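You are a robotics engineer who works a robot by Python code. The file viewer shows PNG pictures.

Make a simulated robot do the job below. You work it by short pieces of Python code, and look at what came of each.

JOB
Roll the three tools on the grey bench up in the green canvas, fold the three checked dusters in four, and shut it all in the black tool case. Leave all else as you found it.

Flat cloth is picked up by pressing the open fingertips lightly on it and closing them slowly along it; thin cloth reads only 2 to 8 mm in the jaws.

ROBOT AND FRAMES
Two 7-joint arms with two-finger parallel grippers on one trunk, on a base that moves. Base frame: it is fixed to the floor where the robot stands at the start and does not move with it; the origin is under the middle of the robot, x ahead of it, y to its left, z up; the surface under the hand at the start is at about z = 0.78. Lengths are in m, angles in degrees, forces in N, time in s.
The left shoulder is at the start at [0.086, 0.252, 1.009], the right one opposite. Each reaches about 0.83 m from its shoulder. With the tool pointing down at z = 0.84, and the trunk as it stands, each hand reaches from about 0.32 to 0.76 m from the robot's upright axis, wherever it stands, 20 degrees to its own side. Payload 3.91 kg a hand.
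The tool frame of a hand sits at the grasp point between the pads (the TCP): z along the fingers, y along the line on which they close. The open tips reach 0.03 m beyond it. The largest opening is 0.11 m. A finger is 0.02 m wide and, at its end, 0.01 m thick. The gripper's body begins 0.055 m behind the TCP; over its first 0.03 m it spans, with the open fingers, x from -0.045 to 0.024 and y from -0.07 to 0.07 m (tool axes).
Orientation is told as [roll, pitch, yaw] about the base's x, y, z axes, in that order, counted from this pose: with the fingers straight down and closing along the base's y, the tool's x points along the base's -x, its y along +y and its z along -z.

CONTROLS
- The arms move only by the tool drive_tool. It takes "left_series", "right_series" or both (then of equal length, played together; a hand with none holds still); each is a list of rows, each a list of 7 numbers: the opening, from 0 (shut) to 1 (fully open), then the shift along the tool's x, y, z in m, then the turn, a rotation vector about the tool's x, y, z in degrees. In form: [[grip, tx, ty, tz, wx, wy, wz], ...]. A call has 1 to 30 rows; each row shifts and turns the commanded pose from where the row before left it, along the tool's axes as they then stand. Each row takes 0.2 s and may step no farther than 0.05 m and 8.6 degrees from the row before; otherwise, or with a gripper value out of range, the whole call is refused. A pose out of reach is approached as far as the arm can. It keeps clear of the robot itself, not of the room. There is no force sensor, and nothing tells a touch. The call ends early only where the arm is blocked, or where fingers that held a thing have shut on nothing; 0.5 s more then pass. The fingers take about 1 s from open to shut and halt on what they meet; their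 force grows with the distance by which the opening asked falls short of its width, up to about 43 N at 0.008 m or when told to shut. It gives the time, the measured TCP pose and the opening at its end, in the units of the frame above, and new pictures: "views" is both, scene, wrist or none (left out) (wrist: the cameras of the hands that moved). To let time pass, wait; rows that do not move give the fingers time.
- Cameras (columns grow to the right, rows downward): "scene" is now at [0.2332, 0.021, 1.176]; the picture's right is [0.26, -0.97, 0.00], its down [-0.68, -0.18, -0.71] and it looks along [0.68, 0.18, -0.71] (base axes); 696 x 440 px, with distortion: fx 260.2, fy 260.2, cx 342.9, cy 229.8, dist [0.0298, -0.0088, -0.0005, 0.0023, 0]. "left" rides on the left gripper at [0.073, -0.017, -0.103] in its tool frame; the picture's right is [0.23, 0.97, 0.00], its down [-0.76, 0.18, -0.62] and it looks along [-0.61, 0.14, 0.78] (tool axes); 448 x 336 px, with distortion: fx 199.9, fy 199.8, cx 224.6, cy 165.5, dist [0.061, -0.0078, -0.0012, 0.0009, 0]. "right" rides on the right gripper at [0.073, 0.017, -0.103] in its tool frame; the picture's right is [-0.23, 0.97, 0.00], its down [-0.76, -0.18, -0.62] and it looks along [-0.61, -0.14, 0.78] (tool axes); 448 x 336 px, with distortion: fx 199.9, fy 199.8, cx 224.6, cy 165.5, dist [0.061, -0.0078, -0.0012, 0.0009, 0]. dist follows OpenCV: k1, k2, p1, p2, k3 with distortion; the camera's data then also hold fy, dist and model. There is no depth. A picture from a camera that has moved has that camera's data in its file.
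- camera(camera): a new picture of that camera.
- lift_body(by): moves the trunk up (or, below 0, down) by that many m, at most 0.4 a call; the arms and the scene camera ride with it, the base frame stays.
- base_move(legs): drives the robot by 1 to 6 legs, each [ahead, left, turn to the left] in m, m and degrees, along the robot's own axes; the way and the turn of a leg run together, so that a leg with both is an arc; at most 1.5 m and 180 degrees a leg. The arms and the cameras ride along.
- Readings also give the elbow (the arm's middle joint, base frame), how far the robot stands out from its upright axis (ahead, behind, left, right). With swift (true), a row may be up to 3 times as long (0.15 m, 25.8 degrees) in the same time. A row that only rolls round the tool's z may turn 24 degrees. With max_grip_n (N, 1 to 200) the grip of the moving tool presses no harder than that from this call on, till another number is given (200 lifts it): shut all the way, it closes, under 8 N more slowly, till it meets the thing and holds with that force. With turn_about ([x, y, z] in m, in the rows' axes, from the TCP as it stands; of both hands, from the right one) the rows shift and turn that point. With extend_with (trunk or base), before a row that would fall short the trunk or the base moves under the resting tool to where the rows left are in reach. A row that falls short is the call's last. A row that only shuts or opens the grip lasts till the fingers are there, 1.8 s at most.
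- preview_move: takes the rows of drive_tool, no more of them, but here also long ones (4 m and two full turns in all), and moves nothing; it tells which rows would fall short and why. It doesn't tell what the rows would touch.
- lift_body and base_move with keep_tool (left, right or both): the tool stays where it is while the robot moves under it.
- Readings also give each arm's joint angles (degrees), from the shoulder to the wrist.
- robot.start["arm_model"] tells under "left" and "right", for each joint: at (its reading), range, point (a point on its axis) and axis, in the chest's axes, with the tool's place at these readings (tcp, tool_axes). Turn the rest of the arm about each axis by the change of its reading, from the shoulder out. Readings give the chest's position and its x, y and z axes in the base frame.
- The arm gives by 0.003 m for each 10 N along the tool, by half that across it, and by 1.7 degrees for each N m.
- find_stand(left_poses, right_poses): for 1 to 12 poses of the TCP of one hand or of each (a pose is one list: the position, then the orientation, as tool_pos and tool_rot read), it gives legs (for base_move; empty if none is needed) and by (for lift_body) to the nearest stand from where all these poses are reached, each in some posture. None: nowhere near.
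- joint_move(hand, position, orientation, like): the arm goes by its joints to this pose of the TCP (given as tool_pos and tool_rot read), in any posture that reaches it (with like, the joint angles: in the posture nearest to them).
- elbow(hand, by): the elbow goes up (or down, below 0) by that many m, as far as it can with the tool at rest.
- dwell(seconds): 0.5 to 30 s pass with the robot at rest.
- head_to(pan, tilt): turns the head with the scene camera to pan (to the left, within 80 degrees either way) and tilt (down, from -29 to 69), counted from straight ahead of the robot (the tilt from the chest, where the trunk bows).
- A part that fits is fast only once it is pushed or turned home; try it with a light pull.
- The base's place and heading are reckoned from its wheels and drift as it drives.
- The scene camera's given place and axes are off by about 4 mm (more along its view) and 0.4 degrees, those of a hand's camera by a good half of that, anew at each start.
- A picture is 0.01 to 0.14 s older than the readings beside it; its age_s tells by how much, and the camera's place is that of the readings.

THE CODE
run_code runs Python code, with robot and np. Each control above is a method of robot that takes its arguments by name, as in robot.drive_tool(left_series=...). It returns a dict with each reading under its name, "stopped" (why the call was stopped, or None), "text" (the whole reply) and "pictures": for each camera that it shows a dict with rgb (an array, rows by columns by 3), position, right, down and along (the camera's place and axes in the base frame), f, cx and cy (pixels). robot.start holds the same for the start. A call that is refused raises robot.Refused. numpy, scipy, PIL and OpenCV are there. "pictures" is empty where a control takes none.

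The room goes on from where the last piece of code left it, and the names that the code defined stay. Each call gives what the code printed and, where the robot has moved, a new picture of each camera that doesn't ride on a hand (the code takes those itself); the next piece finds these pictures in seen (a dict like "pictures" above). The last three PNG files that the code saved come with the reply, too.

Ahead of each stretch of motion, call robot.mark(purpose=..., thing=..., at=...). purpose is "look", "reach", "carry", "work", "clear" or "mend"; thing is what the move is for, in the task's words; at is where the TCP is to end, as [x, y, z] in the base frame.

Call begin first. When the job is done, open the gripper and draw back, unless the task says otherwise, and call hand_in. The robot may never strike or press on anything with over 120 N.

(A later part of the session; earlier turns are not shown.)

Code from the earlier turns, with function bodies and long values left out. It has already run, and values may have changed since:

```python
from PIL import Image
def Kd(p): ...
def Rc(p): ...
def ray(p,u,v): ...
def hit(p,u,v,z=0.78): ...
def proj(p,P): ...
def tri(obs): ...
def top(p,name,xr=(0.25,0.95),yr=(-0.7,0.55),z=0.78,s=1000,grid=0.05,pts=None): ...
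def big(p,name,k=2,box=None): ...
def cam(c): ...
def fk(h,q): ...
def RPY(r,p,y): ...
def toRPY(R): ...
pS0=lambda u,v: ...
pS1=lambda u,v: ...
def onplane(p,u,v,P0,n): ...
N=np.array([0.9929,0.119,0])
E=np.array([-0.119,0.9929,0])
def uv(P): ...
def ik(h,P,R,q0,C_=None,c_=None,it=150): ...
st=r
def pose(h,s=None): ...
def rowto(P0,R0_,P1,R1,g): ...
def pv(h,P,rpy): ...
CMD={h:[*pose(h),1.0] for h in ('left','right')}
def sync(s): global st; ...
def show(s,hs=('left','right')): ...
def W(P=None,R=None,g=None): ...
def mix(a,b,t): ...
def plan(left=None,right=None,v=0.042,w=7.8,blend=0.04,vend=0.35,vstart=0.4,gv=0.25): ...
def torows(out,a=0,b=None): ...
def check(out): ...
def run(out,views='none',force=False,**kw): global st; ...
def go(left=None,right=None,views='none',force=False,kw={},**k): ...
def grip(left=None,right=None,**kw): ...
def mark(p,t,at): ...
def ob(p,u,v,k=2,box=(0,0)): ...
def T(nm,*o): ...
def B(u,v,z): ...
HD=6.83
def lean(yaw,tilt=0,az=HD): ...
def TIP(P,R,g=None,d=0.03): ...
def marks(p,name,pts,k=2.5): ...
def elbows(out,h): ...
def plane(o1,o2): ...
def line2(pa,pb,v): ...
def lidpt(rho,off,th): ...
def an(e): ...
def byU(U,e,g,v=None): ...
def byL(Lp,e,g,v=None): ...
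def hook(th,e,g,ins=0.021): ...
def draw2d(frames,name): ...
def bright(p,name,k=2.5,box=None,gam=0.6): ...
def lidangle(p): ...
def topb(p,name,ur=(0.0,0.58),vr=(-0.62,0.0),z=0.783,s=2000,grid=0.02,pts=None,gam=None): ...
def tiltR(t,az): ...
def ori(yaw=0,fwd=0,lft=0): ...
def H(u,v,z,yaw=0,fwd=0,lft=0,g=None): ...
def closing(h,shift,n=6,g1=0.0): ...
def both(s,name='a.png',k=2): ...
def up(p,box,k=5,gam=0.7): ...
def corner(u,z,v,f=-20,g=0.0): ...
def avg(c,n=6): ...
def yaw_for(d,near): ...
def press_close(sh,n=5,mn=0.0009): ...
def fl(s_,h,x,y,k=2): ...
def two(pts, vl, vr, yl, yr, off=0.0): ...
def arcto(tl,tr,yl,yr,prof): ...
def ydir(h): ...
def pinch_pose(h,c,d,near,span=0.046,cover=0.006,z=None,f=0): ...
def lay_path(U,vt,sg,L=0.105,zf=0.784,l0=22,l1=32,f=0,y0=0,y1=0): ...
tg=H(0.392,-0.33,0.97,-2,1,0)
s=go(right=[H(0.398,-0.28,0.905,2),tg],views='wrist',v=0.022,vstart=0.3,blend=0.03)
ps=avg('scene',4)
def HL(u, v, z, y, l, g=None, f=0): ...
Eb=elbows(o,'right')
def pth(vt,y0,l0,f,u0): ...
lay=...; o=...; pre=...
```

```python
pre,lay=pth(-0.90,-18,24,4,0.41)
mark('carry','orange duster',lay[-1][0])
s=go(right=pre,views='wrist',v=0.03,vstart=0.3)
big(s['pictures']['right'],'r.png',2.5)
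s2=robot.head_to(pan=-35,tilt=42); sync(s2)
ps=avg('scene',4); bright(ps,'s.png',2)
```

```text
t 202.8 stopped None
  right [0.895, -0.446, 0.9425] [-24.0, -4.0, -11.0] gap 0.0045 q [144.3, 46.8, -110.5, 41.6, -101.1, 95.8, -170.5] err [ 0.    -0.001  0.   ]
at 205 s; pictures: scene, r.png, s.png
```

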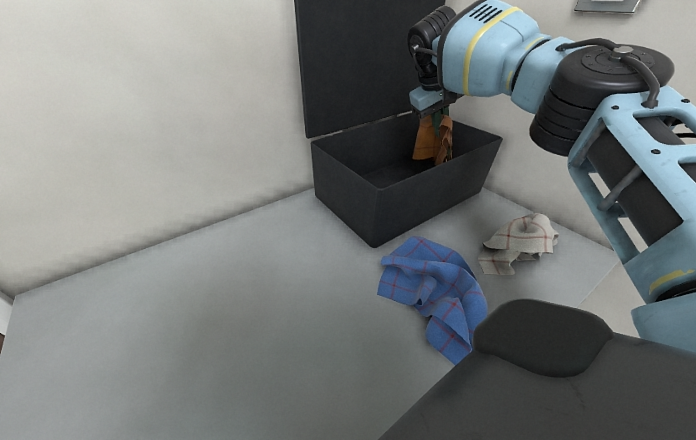

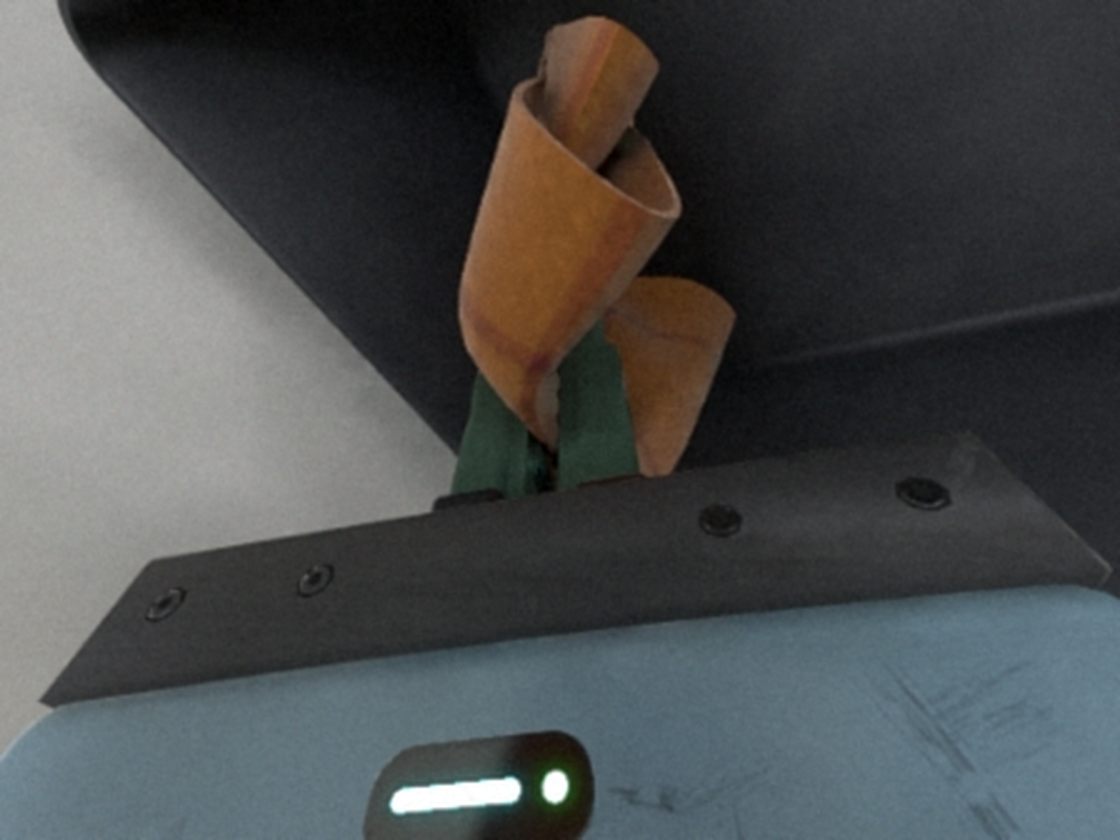

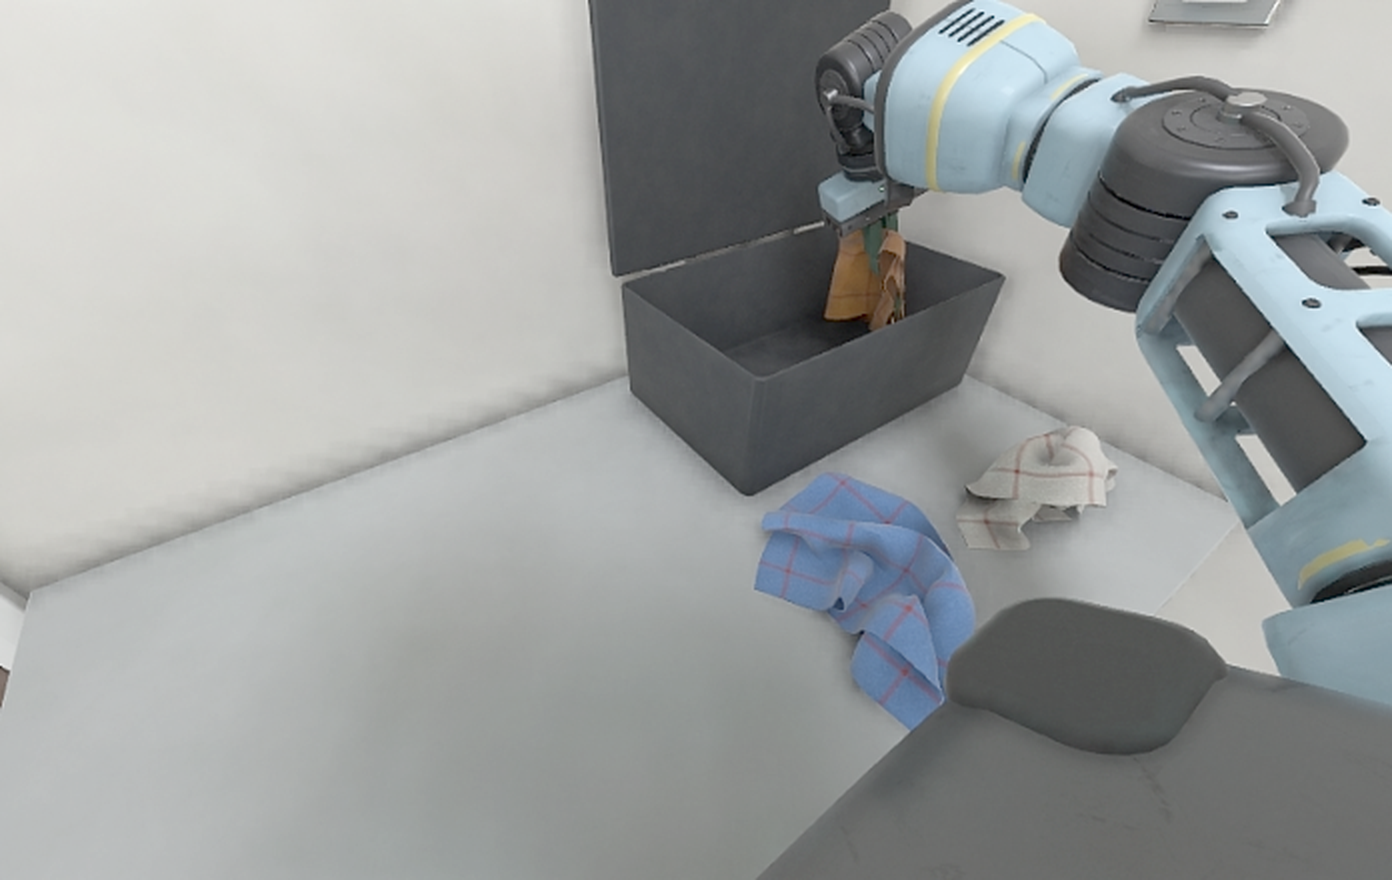

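```python
ps=avg('scene',8); pr=avg('right',6)
Image.fromarray(up(ps,(390,85,480,185),10,0.6)).save('s.png')
Image.fromarray(up(pr,(140,0,340,220),4.5,0.6)).save('r.png')
```

```text
at 205 s; pictures: s.png, r.png
```

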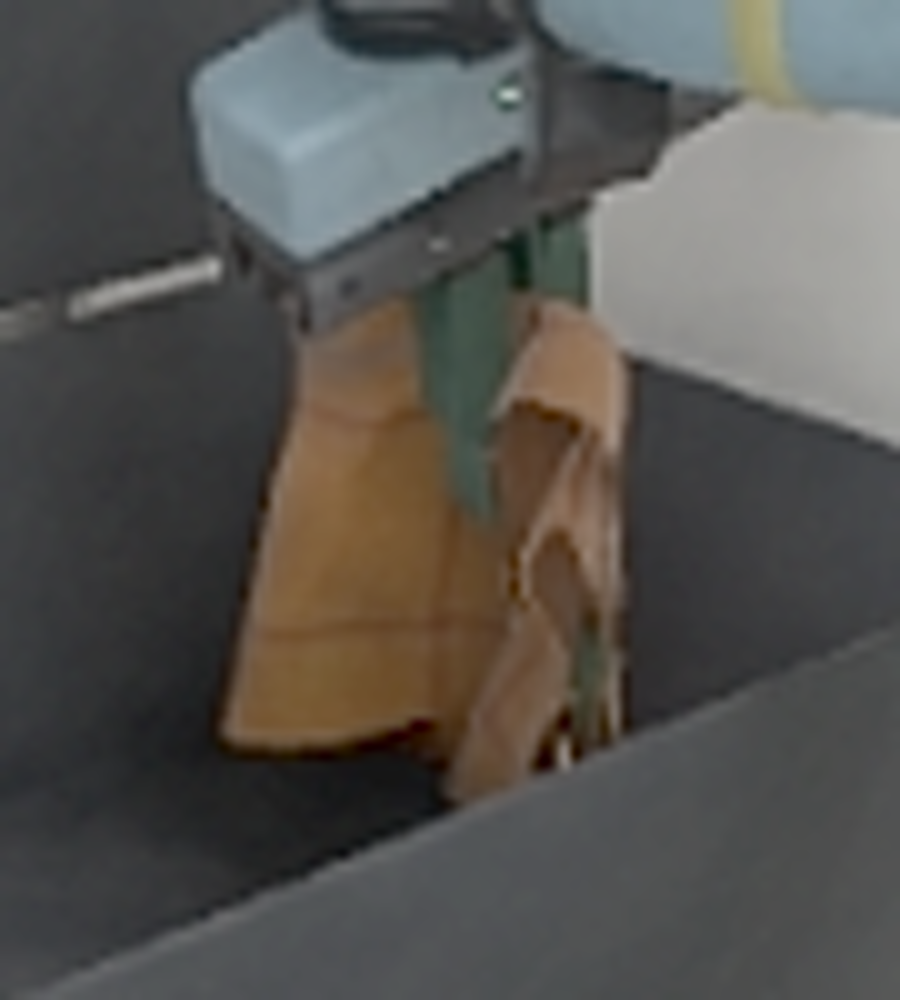

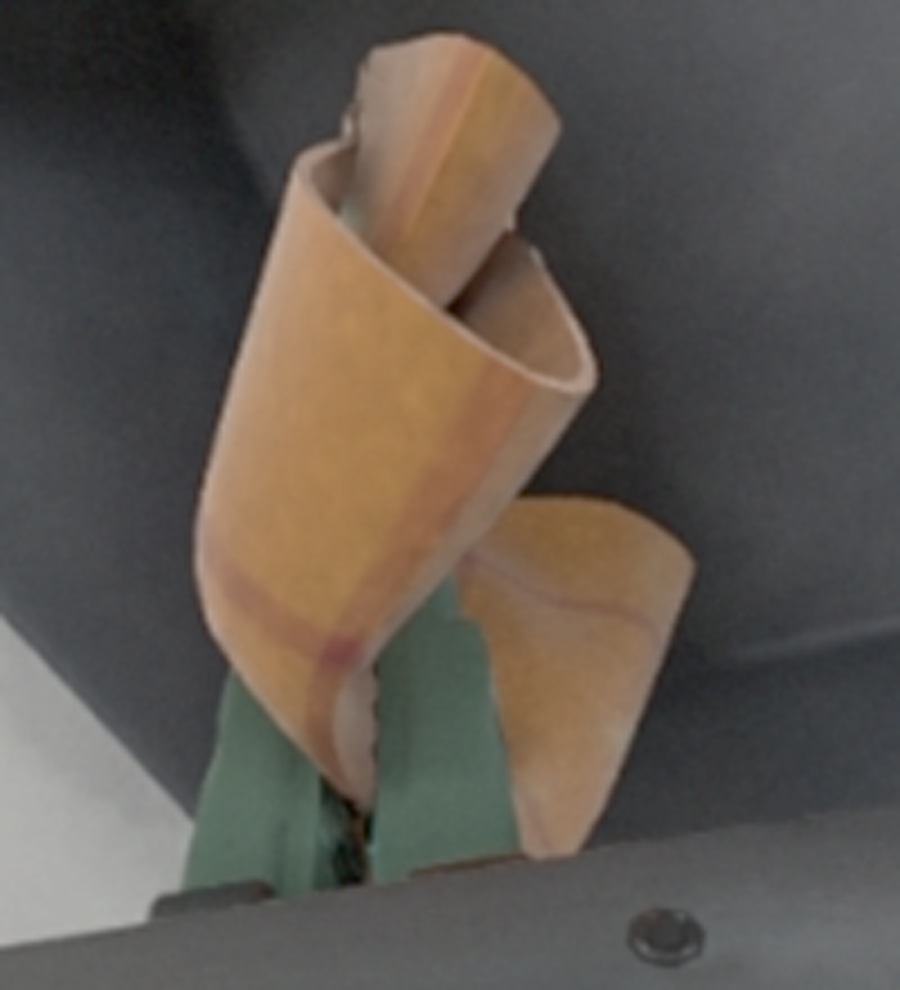

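```python
X=T('flare corner',ob(ps,225,742,10,(390,85)),ob(pr,693,565,4.5,(140,0)))
Pt=np.array(st['right_tool_pos']);Rt=CMD['right'][1]
print('tool frame',Rt.T@(X-Pt))
X=T('line x edge',ob(ps,258,635,10,(390,85)),ob(pr,660,637,4.5,(140,0))); print(Rt.T@(X-Pt))
X=T('outer crease near',ob(ps,497,415,10,(390,85)),ob(pr,595,385,4.5,(140,0))); print(Rt.T@(X-Pt))
X=T('inner crease near',ob(ps,545,530,10,(390,85)),ob(pr,485,50,4.5,(140,0))); print(Rt.T@(X-Pt))
print(uv(Pt+0.03*Rt[:,2]))
```

```text
flare corner [ 0.958 -0.434  0.825] uv [ 0.476 -0.884  0.825] [0.004 0.004]
tool frame [-0.051  0.071  0.102]
line x edge [ 0.955 -0.435  0.858] uv [ 0.473 -0.885  0.858] [0.004 0.004]
[-0.051  0.056  0.072]
outer crease near [ 0.856 -0.396  0.959] uv [ 0.379 -0.834  0.959] [0.004 0.004]
[ 0.047  0.03  -0.035]
inner crease near [ 0.837 -0.402  0.94 ] uv [ 0.36  -0.838  0.94 ] [0.006 0.006]
[ 0.066  0.028 -0.015]
[ 0.411 -0.9    0.915]
at 205 s; pictures: none, as the robot has not moved
```

```python
lay=[HL(0.432,-0.905,0.905,-18,26,f=4),HL(0.44,-0.875,0.868,-16,28,f=3),HL(0.447,-0.828,0.823,-10,31,f=1),HL(0.449,-0.797,0.797,-5,33)]
o=plan(right=lay,v=0.018,vstart=0.3,blend=0.02); print(len(o['right']),check(o)[:200])
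mark('carry','orange duster',lay[-1][0])
s=run(o,views='wrist')
pr=avg('right',4); bright(pr,'r.png',2.5)
ps=avg('scene',4); Image.fromarray(up(ps,(300,70,520,220),5,0.6)).save('s.png')
```

```text
12 right hand would fall short: row 2 (row 2: joint 7 at its end (1 is at the shoulder); short by 0.005 m and 0.0 degrees; another posture of the arm reaches the last pose; with extend_with the robot loo
Traceback (most recent call last):
  File "code95", line 4, in <module>
    s=run(o,views='wrist')
  File "code9", line 57, in run
    if 'every row is in reach' not in t: raise Exception('PREVIEW: '+t)
                                         ^^^^^^^^^^^^^^^^^^^^^^^^^^^^^^
Exception: PREVIEW: right hand would fall short: row 2 (row 2: joint 7 at its end (1 is at the shoulder); short by 0.005 m and 0.0 degrees; another posture of the arm reaches the last pose; with extend_with the robot looks for a place from which the rows are in reach)
at 205 s; pictures: scene
```

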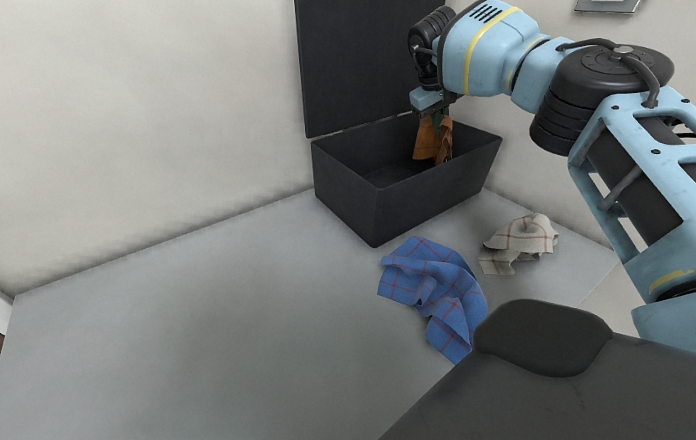

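```python
lay=[HL(0.43,-0.903,0.903,-20,27,f=6),HL(0.44,-0.875,0.868,-17,28,f=4),HL(0.447,-0.828,0.823,-10,31,f=1),HL(0.449,-0.797,0.797,-5,33)]
o=plan(right=lay,v=0.018,vstart=0.3,blend=0.02); print(len(o['right']),check(o)[:200])
mark('carry','orange duster',lay[-1][0])
s=run(o,views='wrist')
pr=avg('right',4); bright(pr,'r.png',2.5)
ps=avg('scene',4); Image.fromarray(up(ps,(300,70,520,220),5,0.6)).save('s.png')
```

```text
12 every row is in reach
t 207.5 stopped None
  right [0.9209, -0.3347, 0.8218] [-33.3, 0.1, 1.5] gap 0.0045 q [133.9, 39.3, -115.9, 54.8, -104.0, 88.9, -158.7] err [ 0.001 -0.    -0.   ]
at 208 s; pictures: scene, r.png, s.png
```

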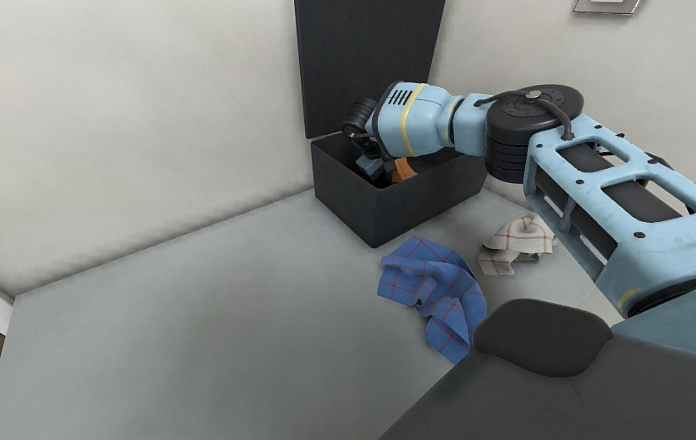

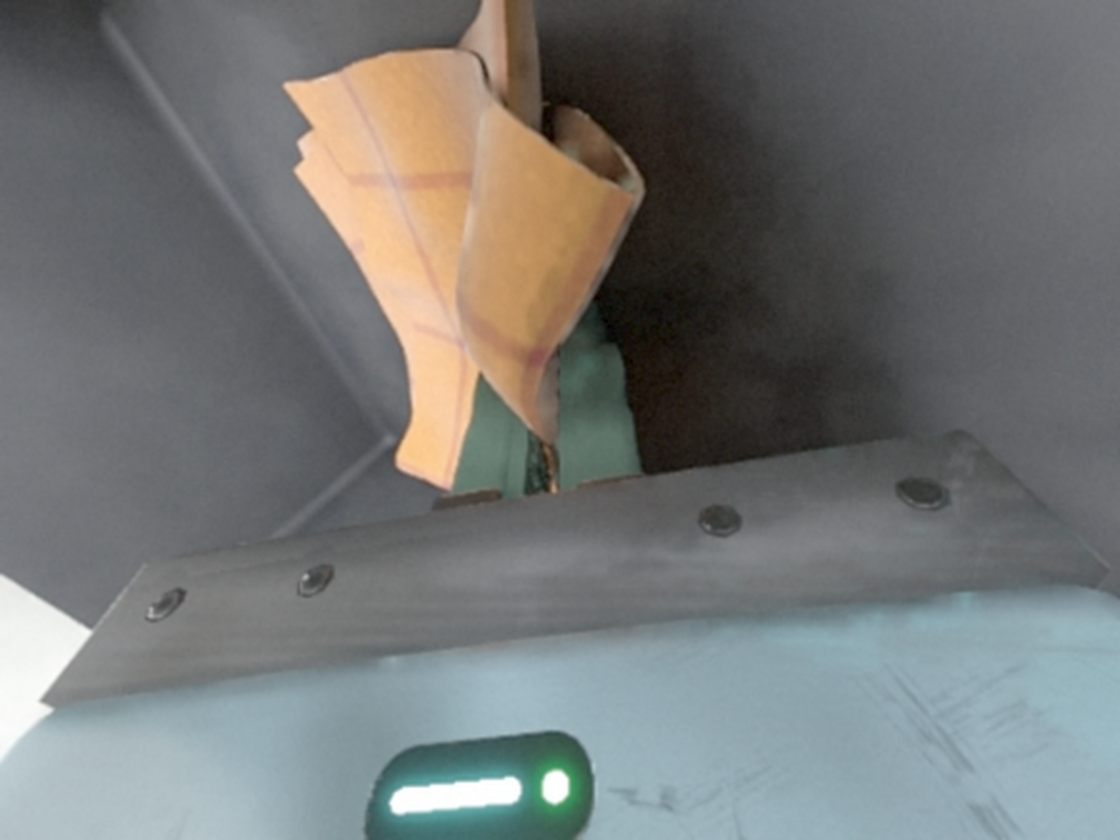

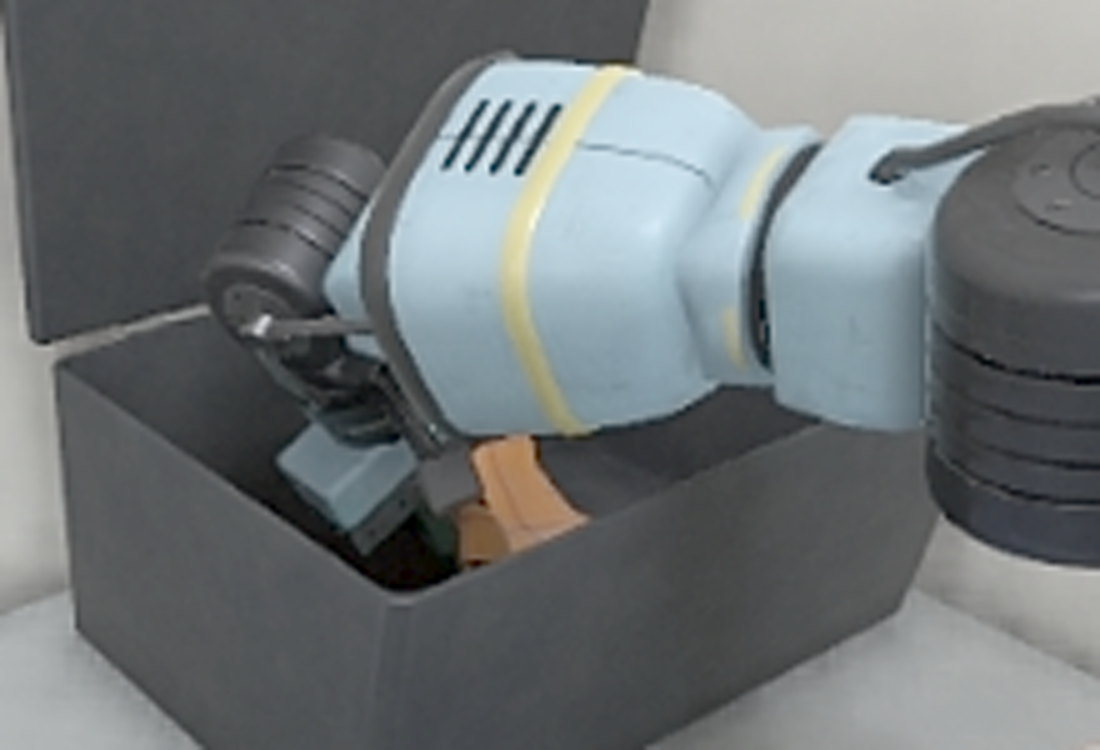

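```python
g1=0.026/0.11
path=[HL(0.449,-0.795,0.801,-5,33,g1),HL(0.449,-0.765,0.822,-5,31,g1),HL(0.447,-0.742,0.855,-5,22,g1),HL(0.425,-0.77,0.95,-8,0,0.3)]
mark('clear','orange duster',path[-1][0])
s=go(right=path[:1],gv=0.08,kw=dict(max_grip_n=200))
s=go(right=path[1:],views='wrist',v=0.018,vstart=0.3,blend=0.015)
pr=avg('right',4); bright(pr,'r.png',2.5)
ps=avg('scene',4); Image.fromarray(up(ps,(300,70,520,220),5,0.6)).save('s.png')
```

```text
t 208.9 stopped None
  right [0.9203, -0.3331, 0.826] [-33.2, 0.0, 1.5] gap 0.0257 q [134.3, 39.3, -115.8, 55.1, -103.9, 89.4, -158.7] err [ 0.    -0.001 -0.   ]
t 211.8 stopped None
  right [0.8934, -0.3268, 0.9796] [0.0, 0.0, -1.3] gap 0.0318 q [145.7, 45.2, -99.7, 45.1, -83.3, 103.6, -172.2] err [-0.  0. -0.]
at 212 s; pictures: scene, r.png, s.png
```

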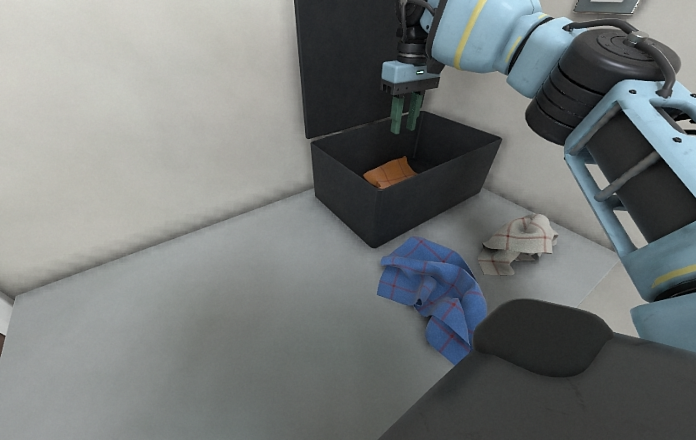

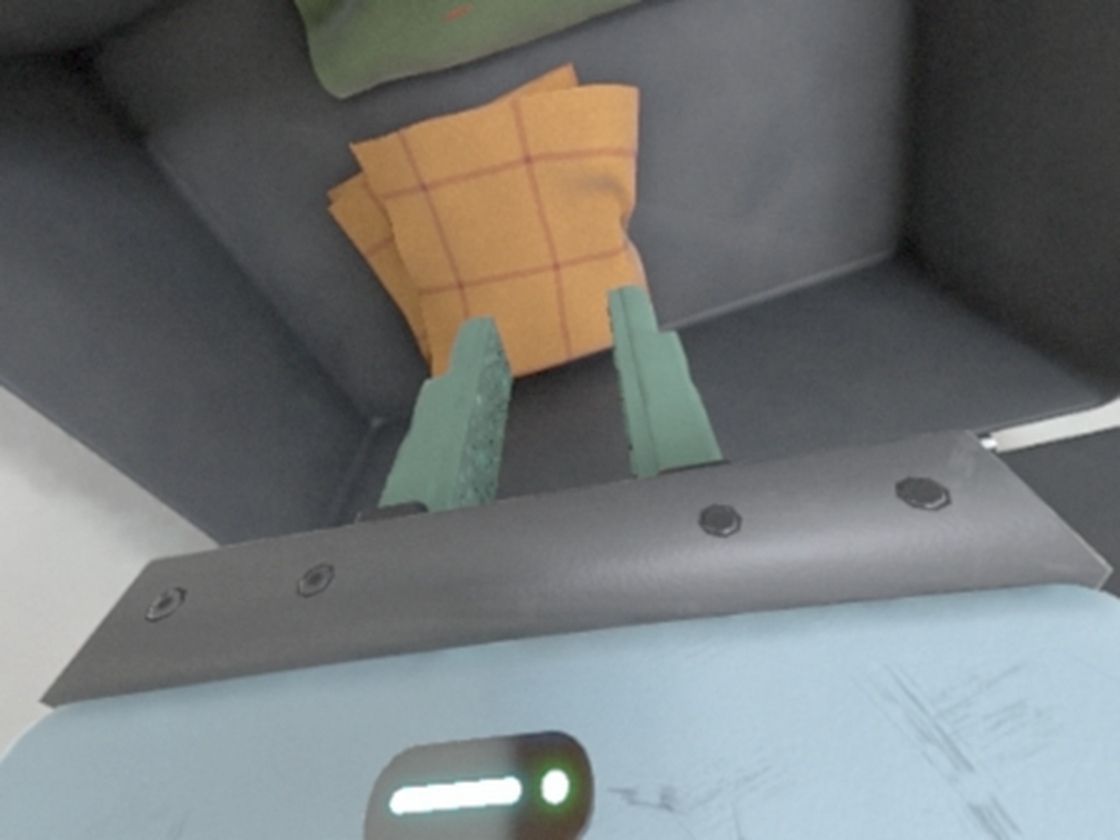

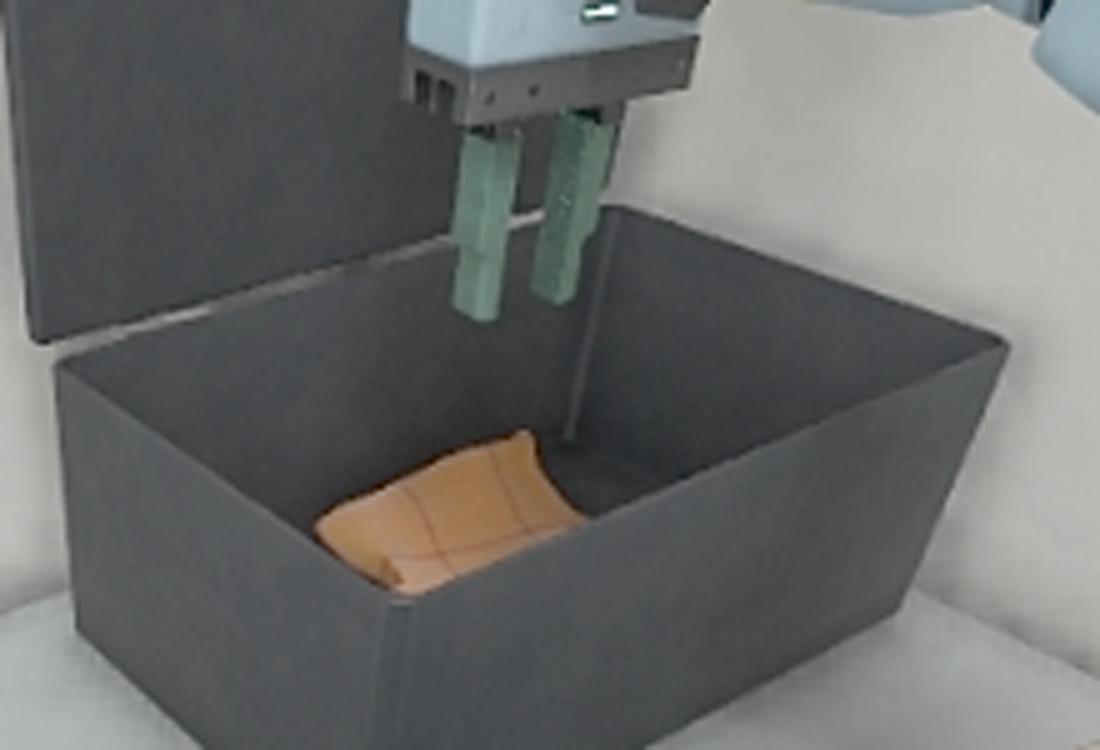

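```python
topb(pr,'t.png',(0.28,0.56),(-0.98,-0.56),z=0.79,s=2600,gam=0.6)
ps=avg('scene',8)
topb(ps,'t2.png',(0.0,0.32),(-1.0,-0.46),z=0.784,s=2400,gam=0.75)
Image.fromarray(up(ps,(360,195,580,375),5.5,0.7)).save('s.png')
```

```text
at 212 s; pictures: t.png, t2.png, s.png
```

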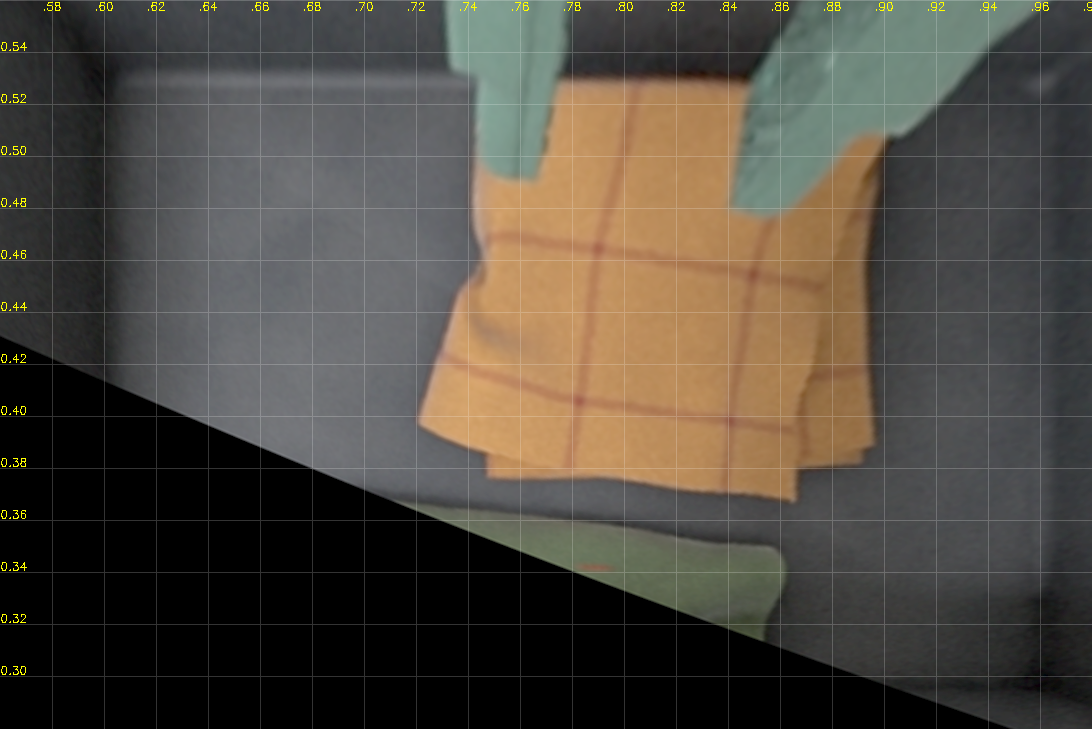

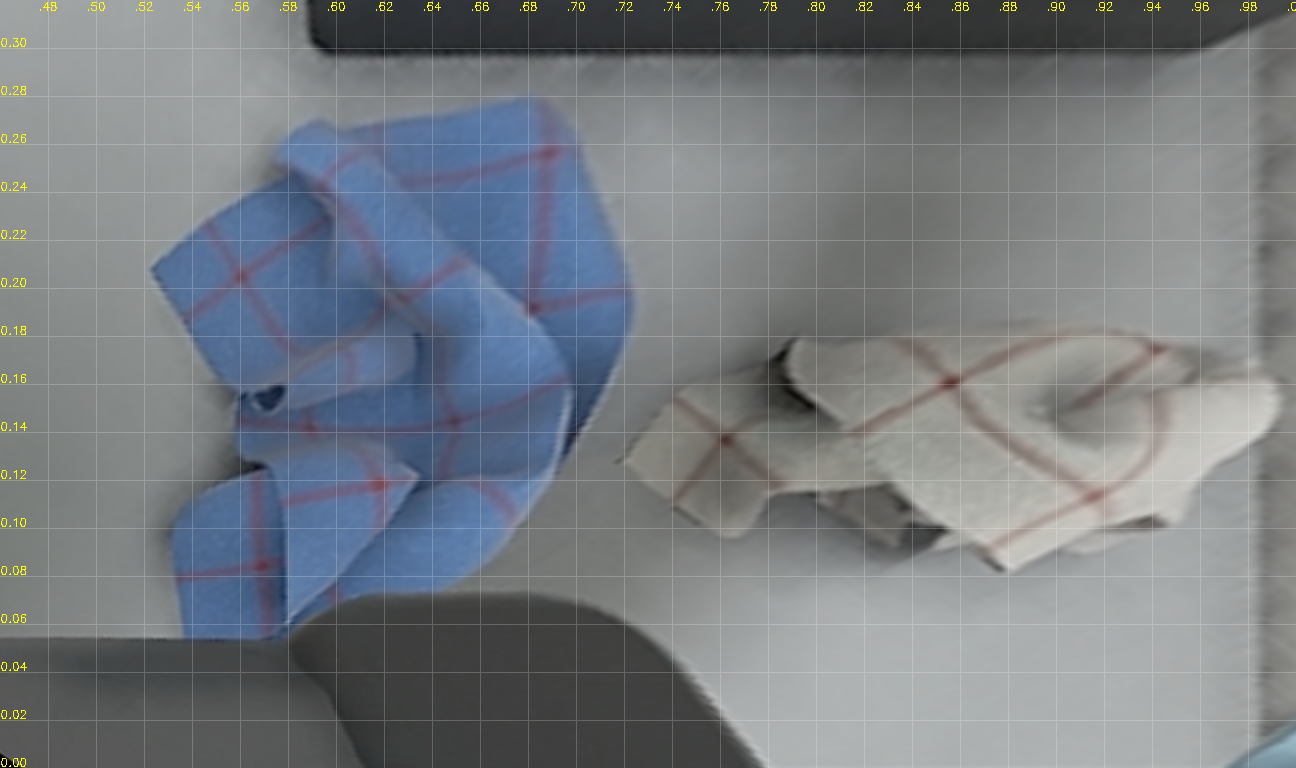

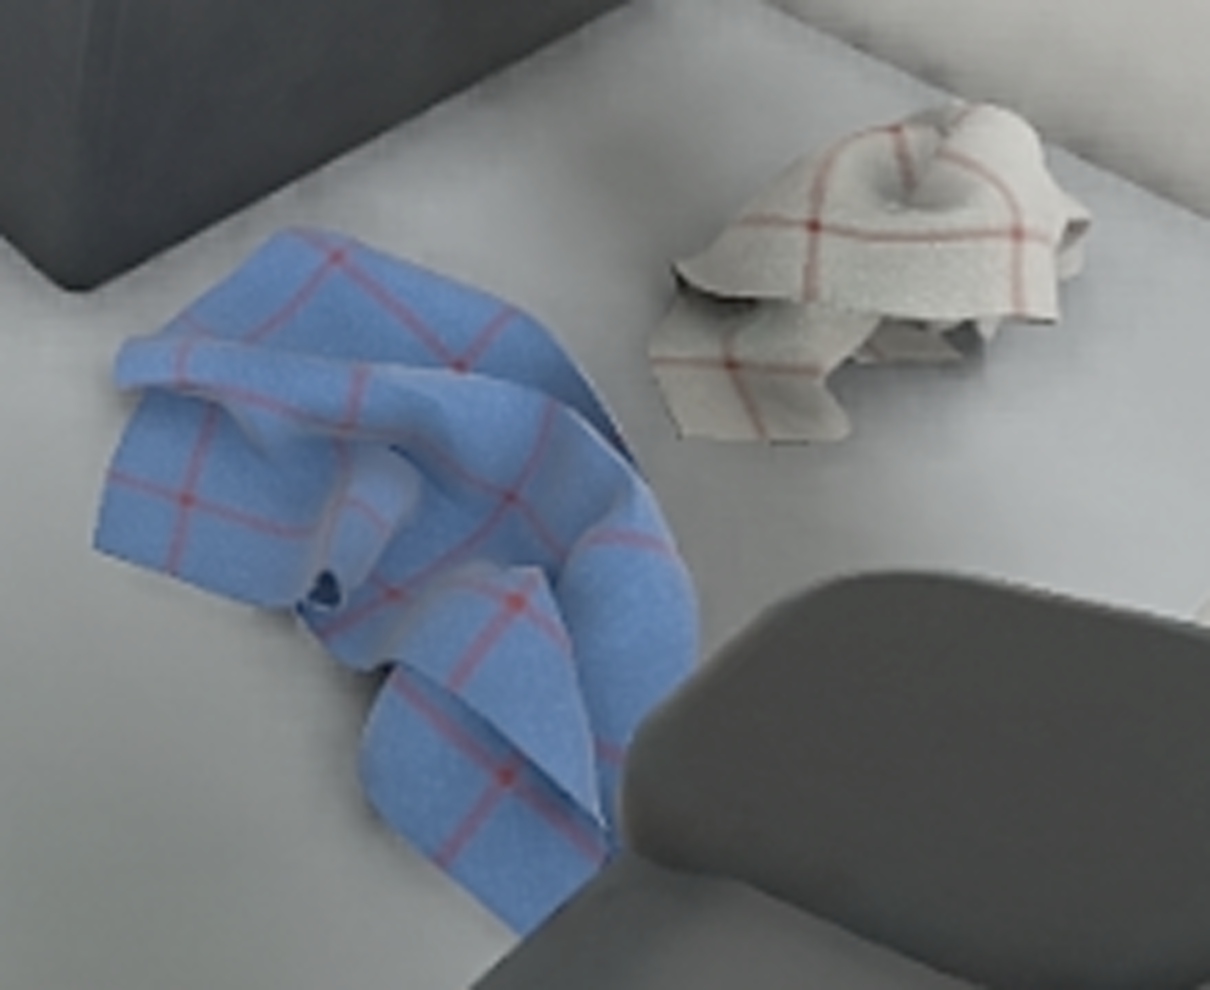

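```python
A=np.array([0.208,-0.523]); e1=np.array([0.54,-0.84]); e2=np.array([-0.81,-0.58])
for h in ('left','right'):
  for nm,d,n_,near in (('e2',e2,e1,-54),('e1',e1,e2,33),('e2b',e2,e1,126),('e1b',e1,e2,-147)):
    for f in (0,):
        pose,sh=pinch_pose(h,A+0.014*n_,d,near,0.05,0.007,f=f)
        upp=(pose[0]+[0,0,0.08],pose[1],pose[2])
        pre=[H(0.25,-0.62,1.0,-20)] if h=='right' else [H(0.25,-0.25,0.88,0)]
        o=plan(**{h:pre+[upp,pose]})
        print(h,nm,f,check(o)[:260])
```

```text
left e2 0 left hand would fall short: row 13, 14, 15, 16 (row 13: the arm would meet the robot's body; short by 0.031 m and 5.0 degrees; no clear posture reaches the last pose from here; it does with the base -0.141 m ahead and -0.141 to the left; with extend_with the r
left e1 0 left hand would fall short: row 13, 14, 15, 16 (row 13: the arm would meet the robot's body; short by 0.038 m and 4.0 degrees; no clear posture reaches the last pose from here; it does with the base 0.0 m ahead and -0.2 to the left; with extend_with the robot 
left e2b 0 left hand would fall short: row 18, 19, 20, 21, 22, 23, 24 (row 18: the arm would meet the robot's body; short by 0.019 m and 8.0 degrees; no clear posture reaches the last pose from here; it does with the base 0.0 m ahead and -0.1 to the left and the trunk mo
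left e1b 0 left hand would fall short: row 19, 20, 21, 22, 23, 24, 25, 26, 27 (row 19: the arm would meet the robot's body; short by 0.012 m and 6.0 degrees; no clear posture reaches the last pose from here; it does with the base 0.0 m ahead and -0.2 to the left; with ex
right e2 0 every row is in reach
right e1 0 every row is in reach
right e2b 0 right hand would fall short: row 16, 17, 18, 19, 20, 21, 22, 23, 24, 25 (row 16: joint 6, 7 at its end (1 is at the shoulder); short by 0.008 m and 7.0 degrees; another posture of the arm reaches the last pose; with extend_with the robot looks for a place from
right e1b 0 every row is in reach
at 212 s; pictures: scene
```

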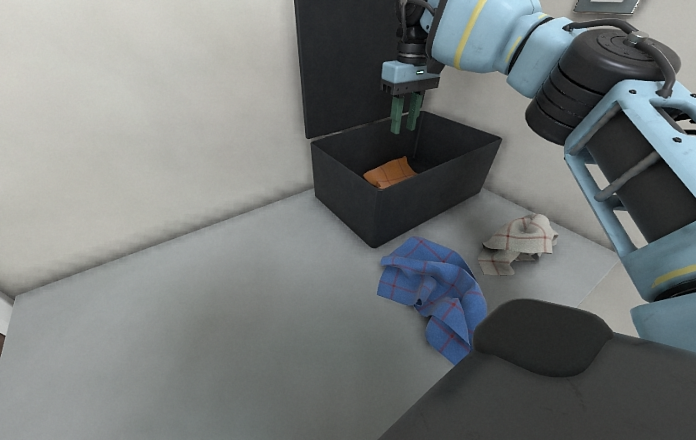

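```python
pose,sh=pinch_pose('right',A+0.014*e1,e2,-54,0.05,0.007)
hov=(pose[0]+[0,0,0.05],pose[1],pose[2])
mark('reach','blue duster',pose[0])
o=plan(right=[H(0.27,-0.64,0.965,-35,g=0.45),H(0.195,-0.56,0.89,-52),hov],blend=0.05)
print(check(o)[:100]); print(elbows(o,'right')[-1])
s=run(o,views='wrist')
pr=avg('right',4); big(pr,'r.png',2.5)
topb(pr,'t.png',(0.08,0.30),(-0.70,-0.46),z=0.783,s=4000,gam=0.8,pts=[A,uv(pose[0])[:2]])
```

```text
every row is in reach
[   0.034   -0.82     1.056    0.     145.253   67.536 -104.084  133.69   -81.438   88.079  -60.429]
t 214.4 stopped None
  right [0.6354, -0.1395, 0.8595] [0.0, 0.3, -47.7] gap 0.0488 q [145.0, 67.5, -103.8, 133.3, -81.3, 88.0, -60.5] err [ 0.001  0.    -0.   ]
at 214 s; pictures: scene, r.png, t.png
```

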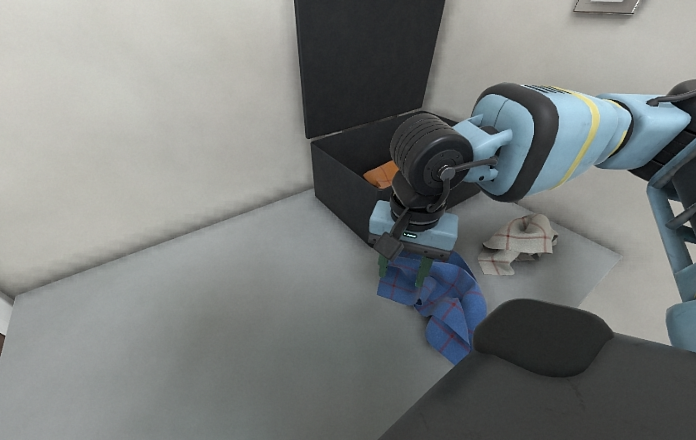

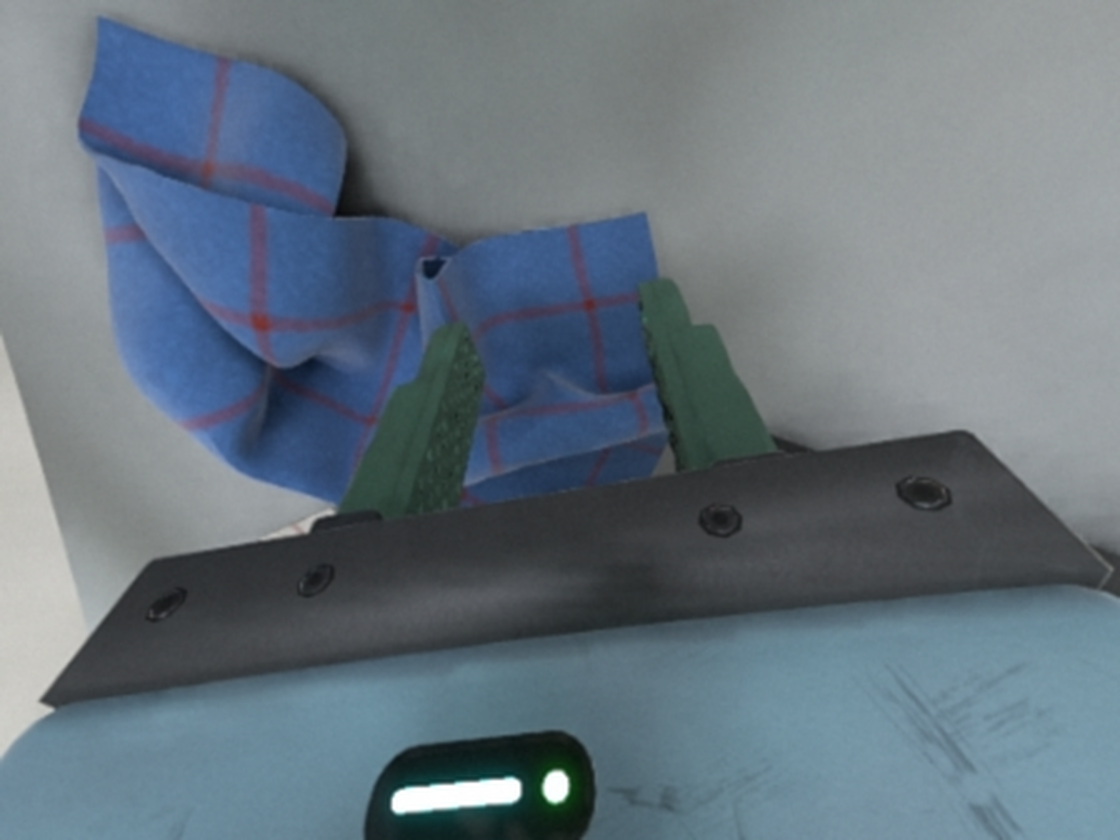

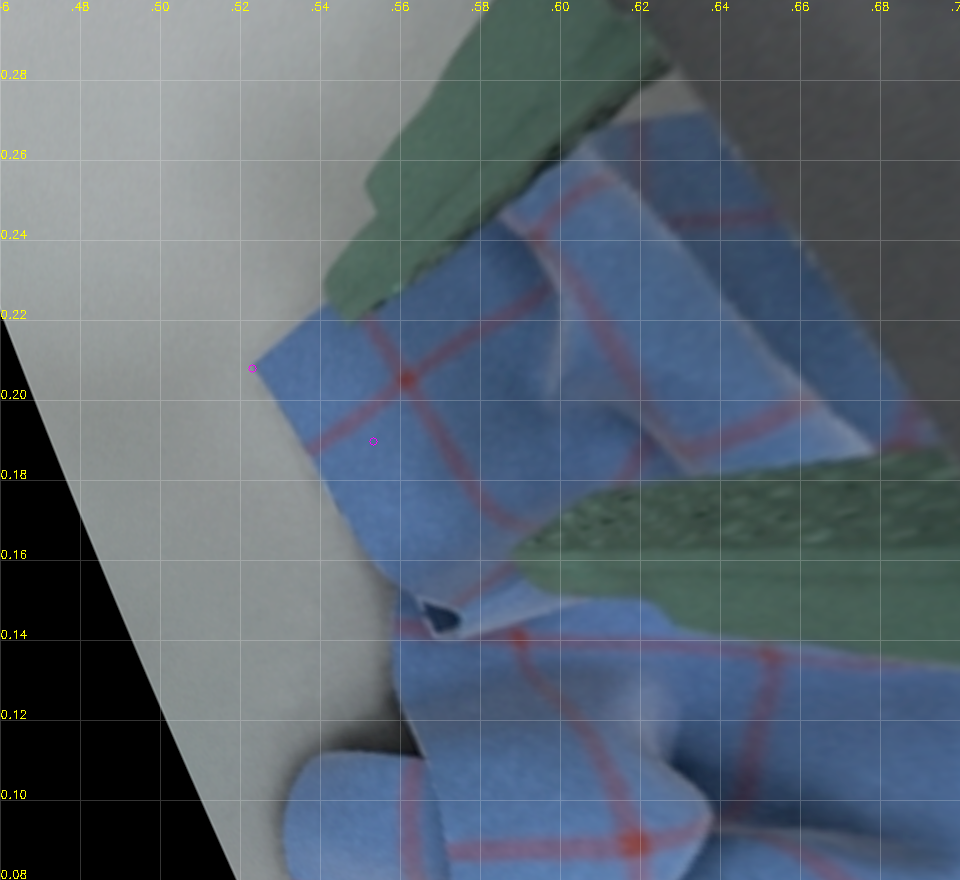

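```python
e2=np.array([-0.85,-0.53]); e1=np.array([0.55,-0.835])
pose,sh=pinch_pose('right',A+0.014*e1,e2,-54,0.05,0.006)
s=go(right=[(pose[0]+[0,0,0.012],pose[1],pose[2]),pose],vend=0.15,blend=0.005)
mark('work','blue duster',pose[0]+sh)
s=press_close({'right':sh},10)
big(s['pictures']['right'],'r0.png',2)
if s['right_finger_gap']>0.0015:
    s=go(right=[(CMD['right'][0]+0.02*E+[0,0,0.025],None,None)],views='wrist',v=0.012,vstart=0.3)
    big(s['pictures']['right'],'r.png',2)
```

```text
t 215.3 stopped None
  right [0.6351, -0.1365, 0.8123] [-0.2, 0.0, -51.3] gap 0.0488 q [141.5, 66.4, -109.7, 133.8, -88.5, 82.2, -55.5] err [0.002 0.001 0.003]
t 217.8 stopped None
  right [0.6159, -0.1517, 0.8125] [0.0, -0.1, -51.5] gap 0.0025 q [141.7, 71.3, -109.5, 137.9, -89.5, 83.5, -55.8] err [0.002 0.002 0.003]
t 219.1 stopped None
  right [0.6127, -0.1325, 0.8351] [0.0, 0.0, -51.5] gap 0.0025 q [143.5, 67.7, -106.5, 138.4, -85.1, 85.2, -52.1] err [0.001 0.001 0.   ]
at 219 s; pictures: scene, r0.png, r.png
```

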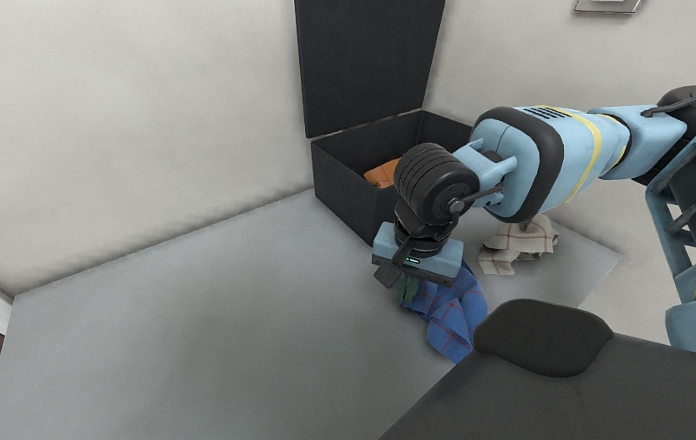

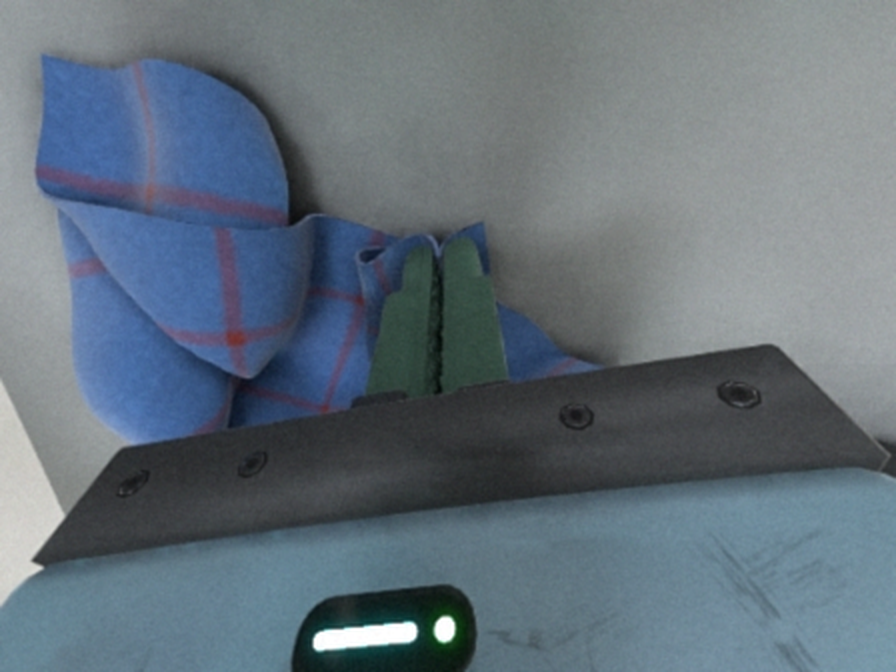

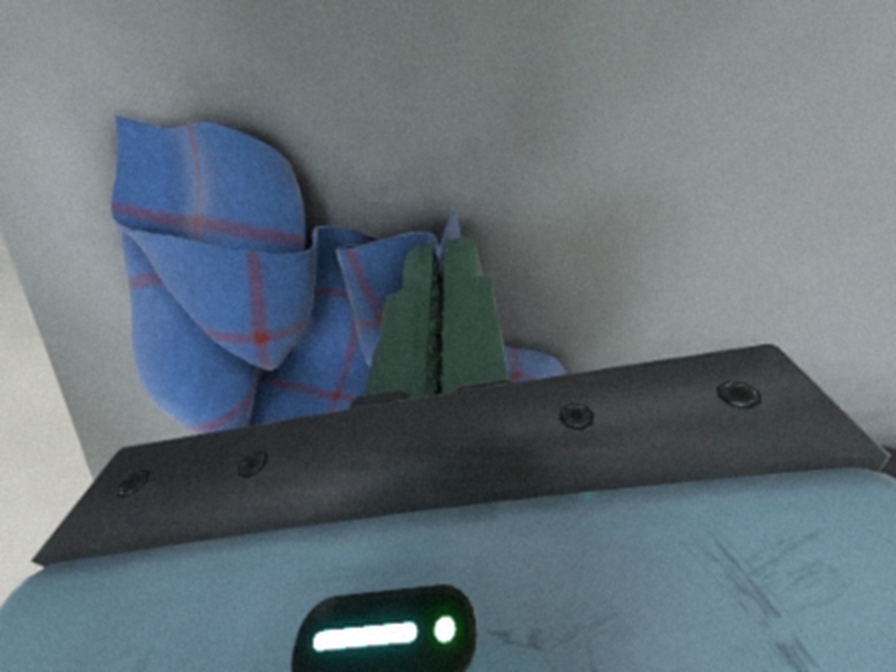

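```python
pts=[(0.215,-0.36,0.84,-70),(0.31,-0.225,0.83,-90),(0.43,-0.225,0.815,-110),(0.475,-0.31,0.80,-125)]
o=plan(right=[H(u,v,z,y) for u,v,z,y in pts],v=0.026,blend=0.07,vstart=0.3)
print(len(o['right']),check(o)[:200])
cc=np.array([0.17,-0.64])
for P,R,g in o['right']:
    a=uv(P)[:2]; d=cc-a; n_=np.linalg.norm(d)
    if n_>0.2: cc=a+d/n_*0.2
print(cc,np.degrees(np.arctan2(*(cc-a)[::-1])))
print(elbows(o,'right')[::4])
```

```text
23 every row is in reach
[ 0.282 -0.361] -165.14398059975878
[[   0.046   -0.813    1.052    0.     143.499   65.285 -106.121  138.133  -84.582   84.768  -49.517]
 [   0.132   -0.737    1.082    0.     143.489   44.92  -102.619  130.582  -79.934   82.071  -31.365]
 [   0.185   -0.645    1.097    0.     142.847   26.477 -100.484  115.653  -76.796   81.14   -19.939]
 [   0.209   -0.554    1.09     0.     140.428   10.463 -100.806   93.057  -75.394   81.496  -14.267]
 [   0.213   -0.483    1.065    0.     136.23    -1.868 -102.553   62.142  -74.228   83.947  -15.843]
 [   0.214   -0.468    1.04     0.     132.041   -4.481 -104.622   39.541  -74.002   85.706  -17.442]]
at 219 s; pictures: scene
```

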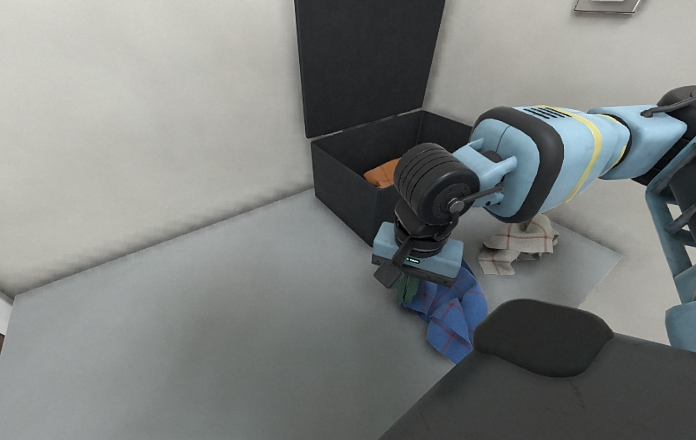

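```python
mark('work','blue duster',o['right'][-1][0])
s=run(o,views='wrist')
big(s['pictures']['right'],'r.png',2)
s2=robot.head_to(pan=0,tilt=48); sync(s2)
ps=avg('scene',4); topb(ps,'t.png',(0.0,0.56),(-0.66,0.0),s=1800,gam=0.8)
```

```text
t 224.0 stopped None
  right [0.8901, 0.1359, 0.8294] [0.1, -0.1, -118.2] gap 0.0025 q [130.7, -3.3, -104.4, 35.5, -75.0, 86.1, -17.2] err [ 0.002  0.    -0.001]
Traceback (most recent call last):
  File "code103", line 4, in <module>
    s2=robot.head_to(pan=0,tilt=48); sync(s2)
                                     ~~~~^^^^
  File "code9", line 6, in sync
    for h in CMD: CMD[h][0],CMD[h][1]=pose(h,s)
                                      ~~~~^^^^^
TypeError: 'tuple' object is not callable
at 225 s; pictures: scene, r.png
```

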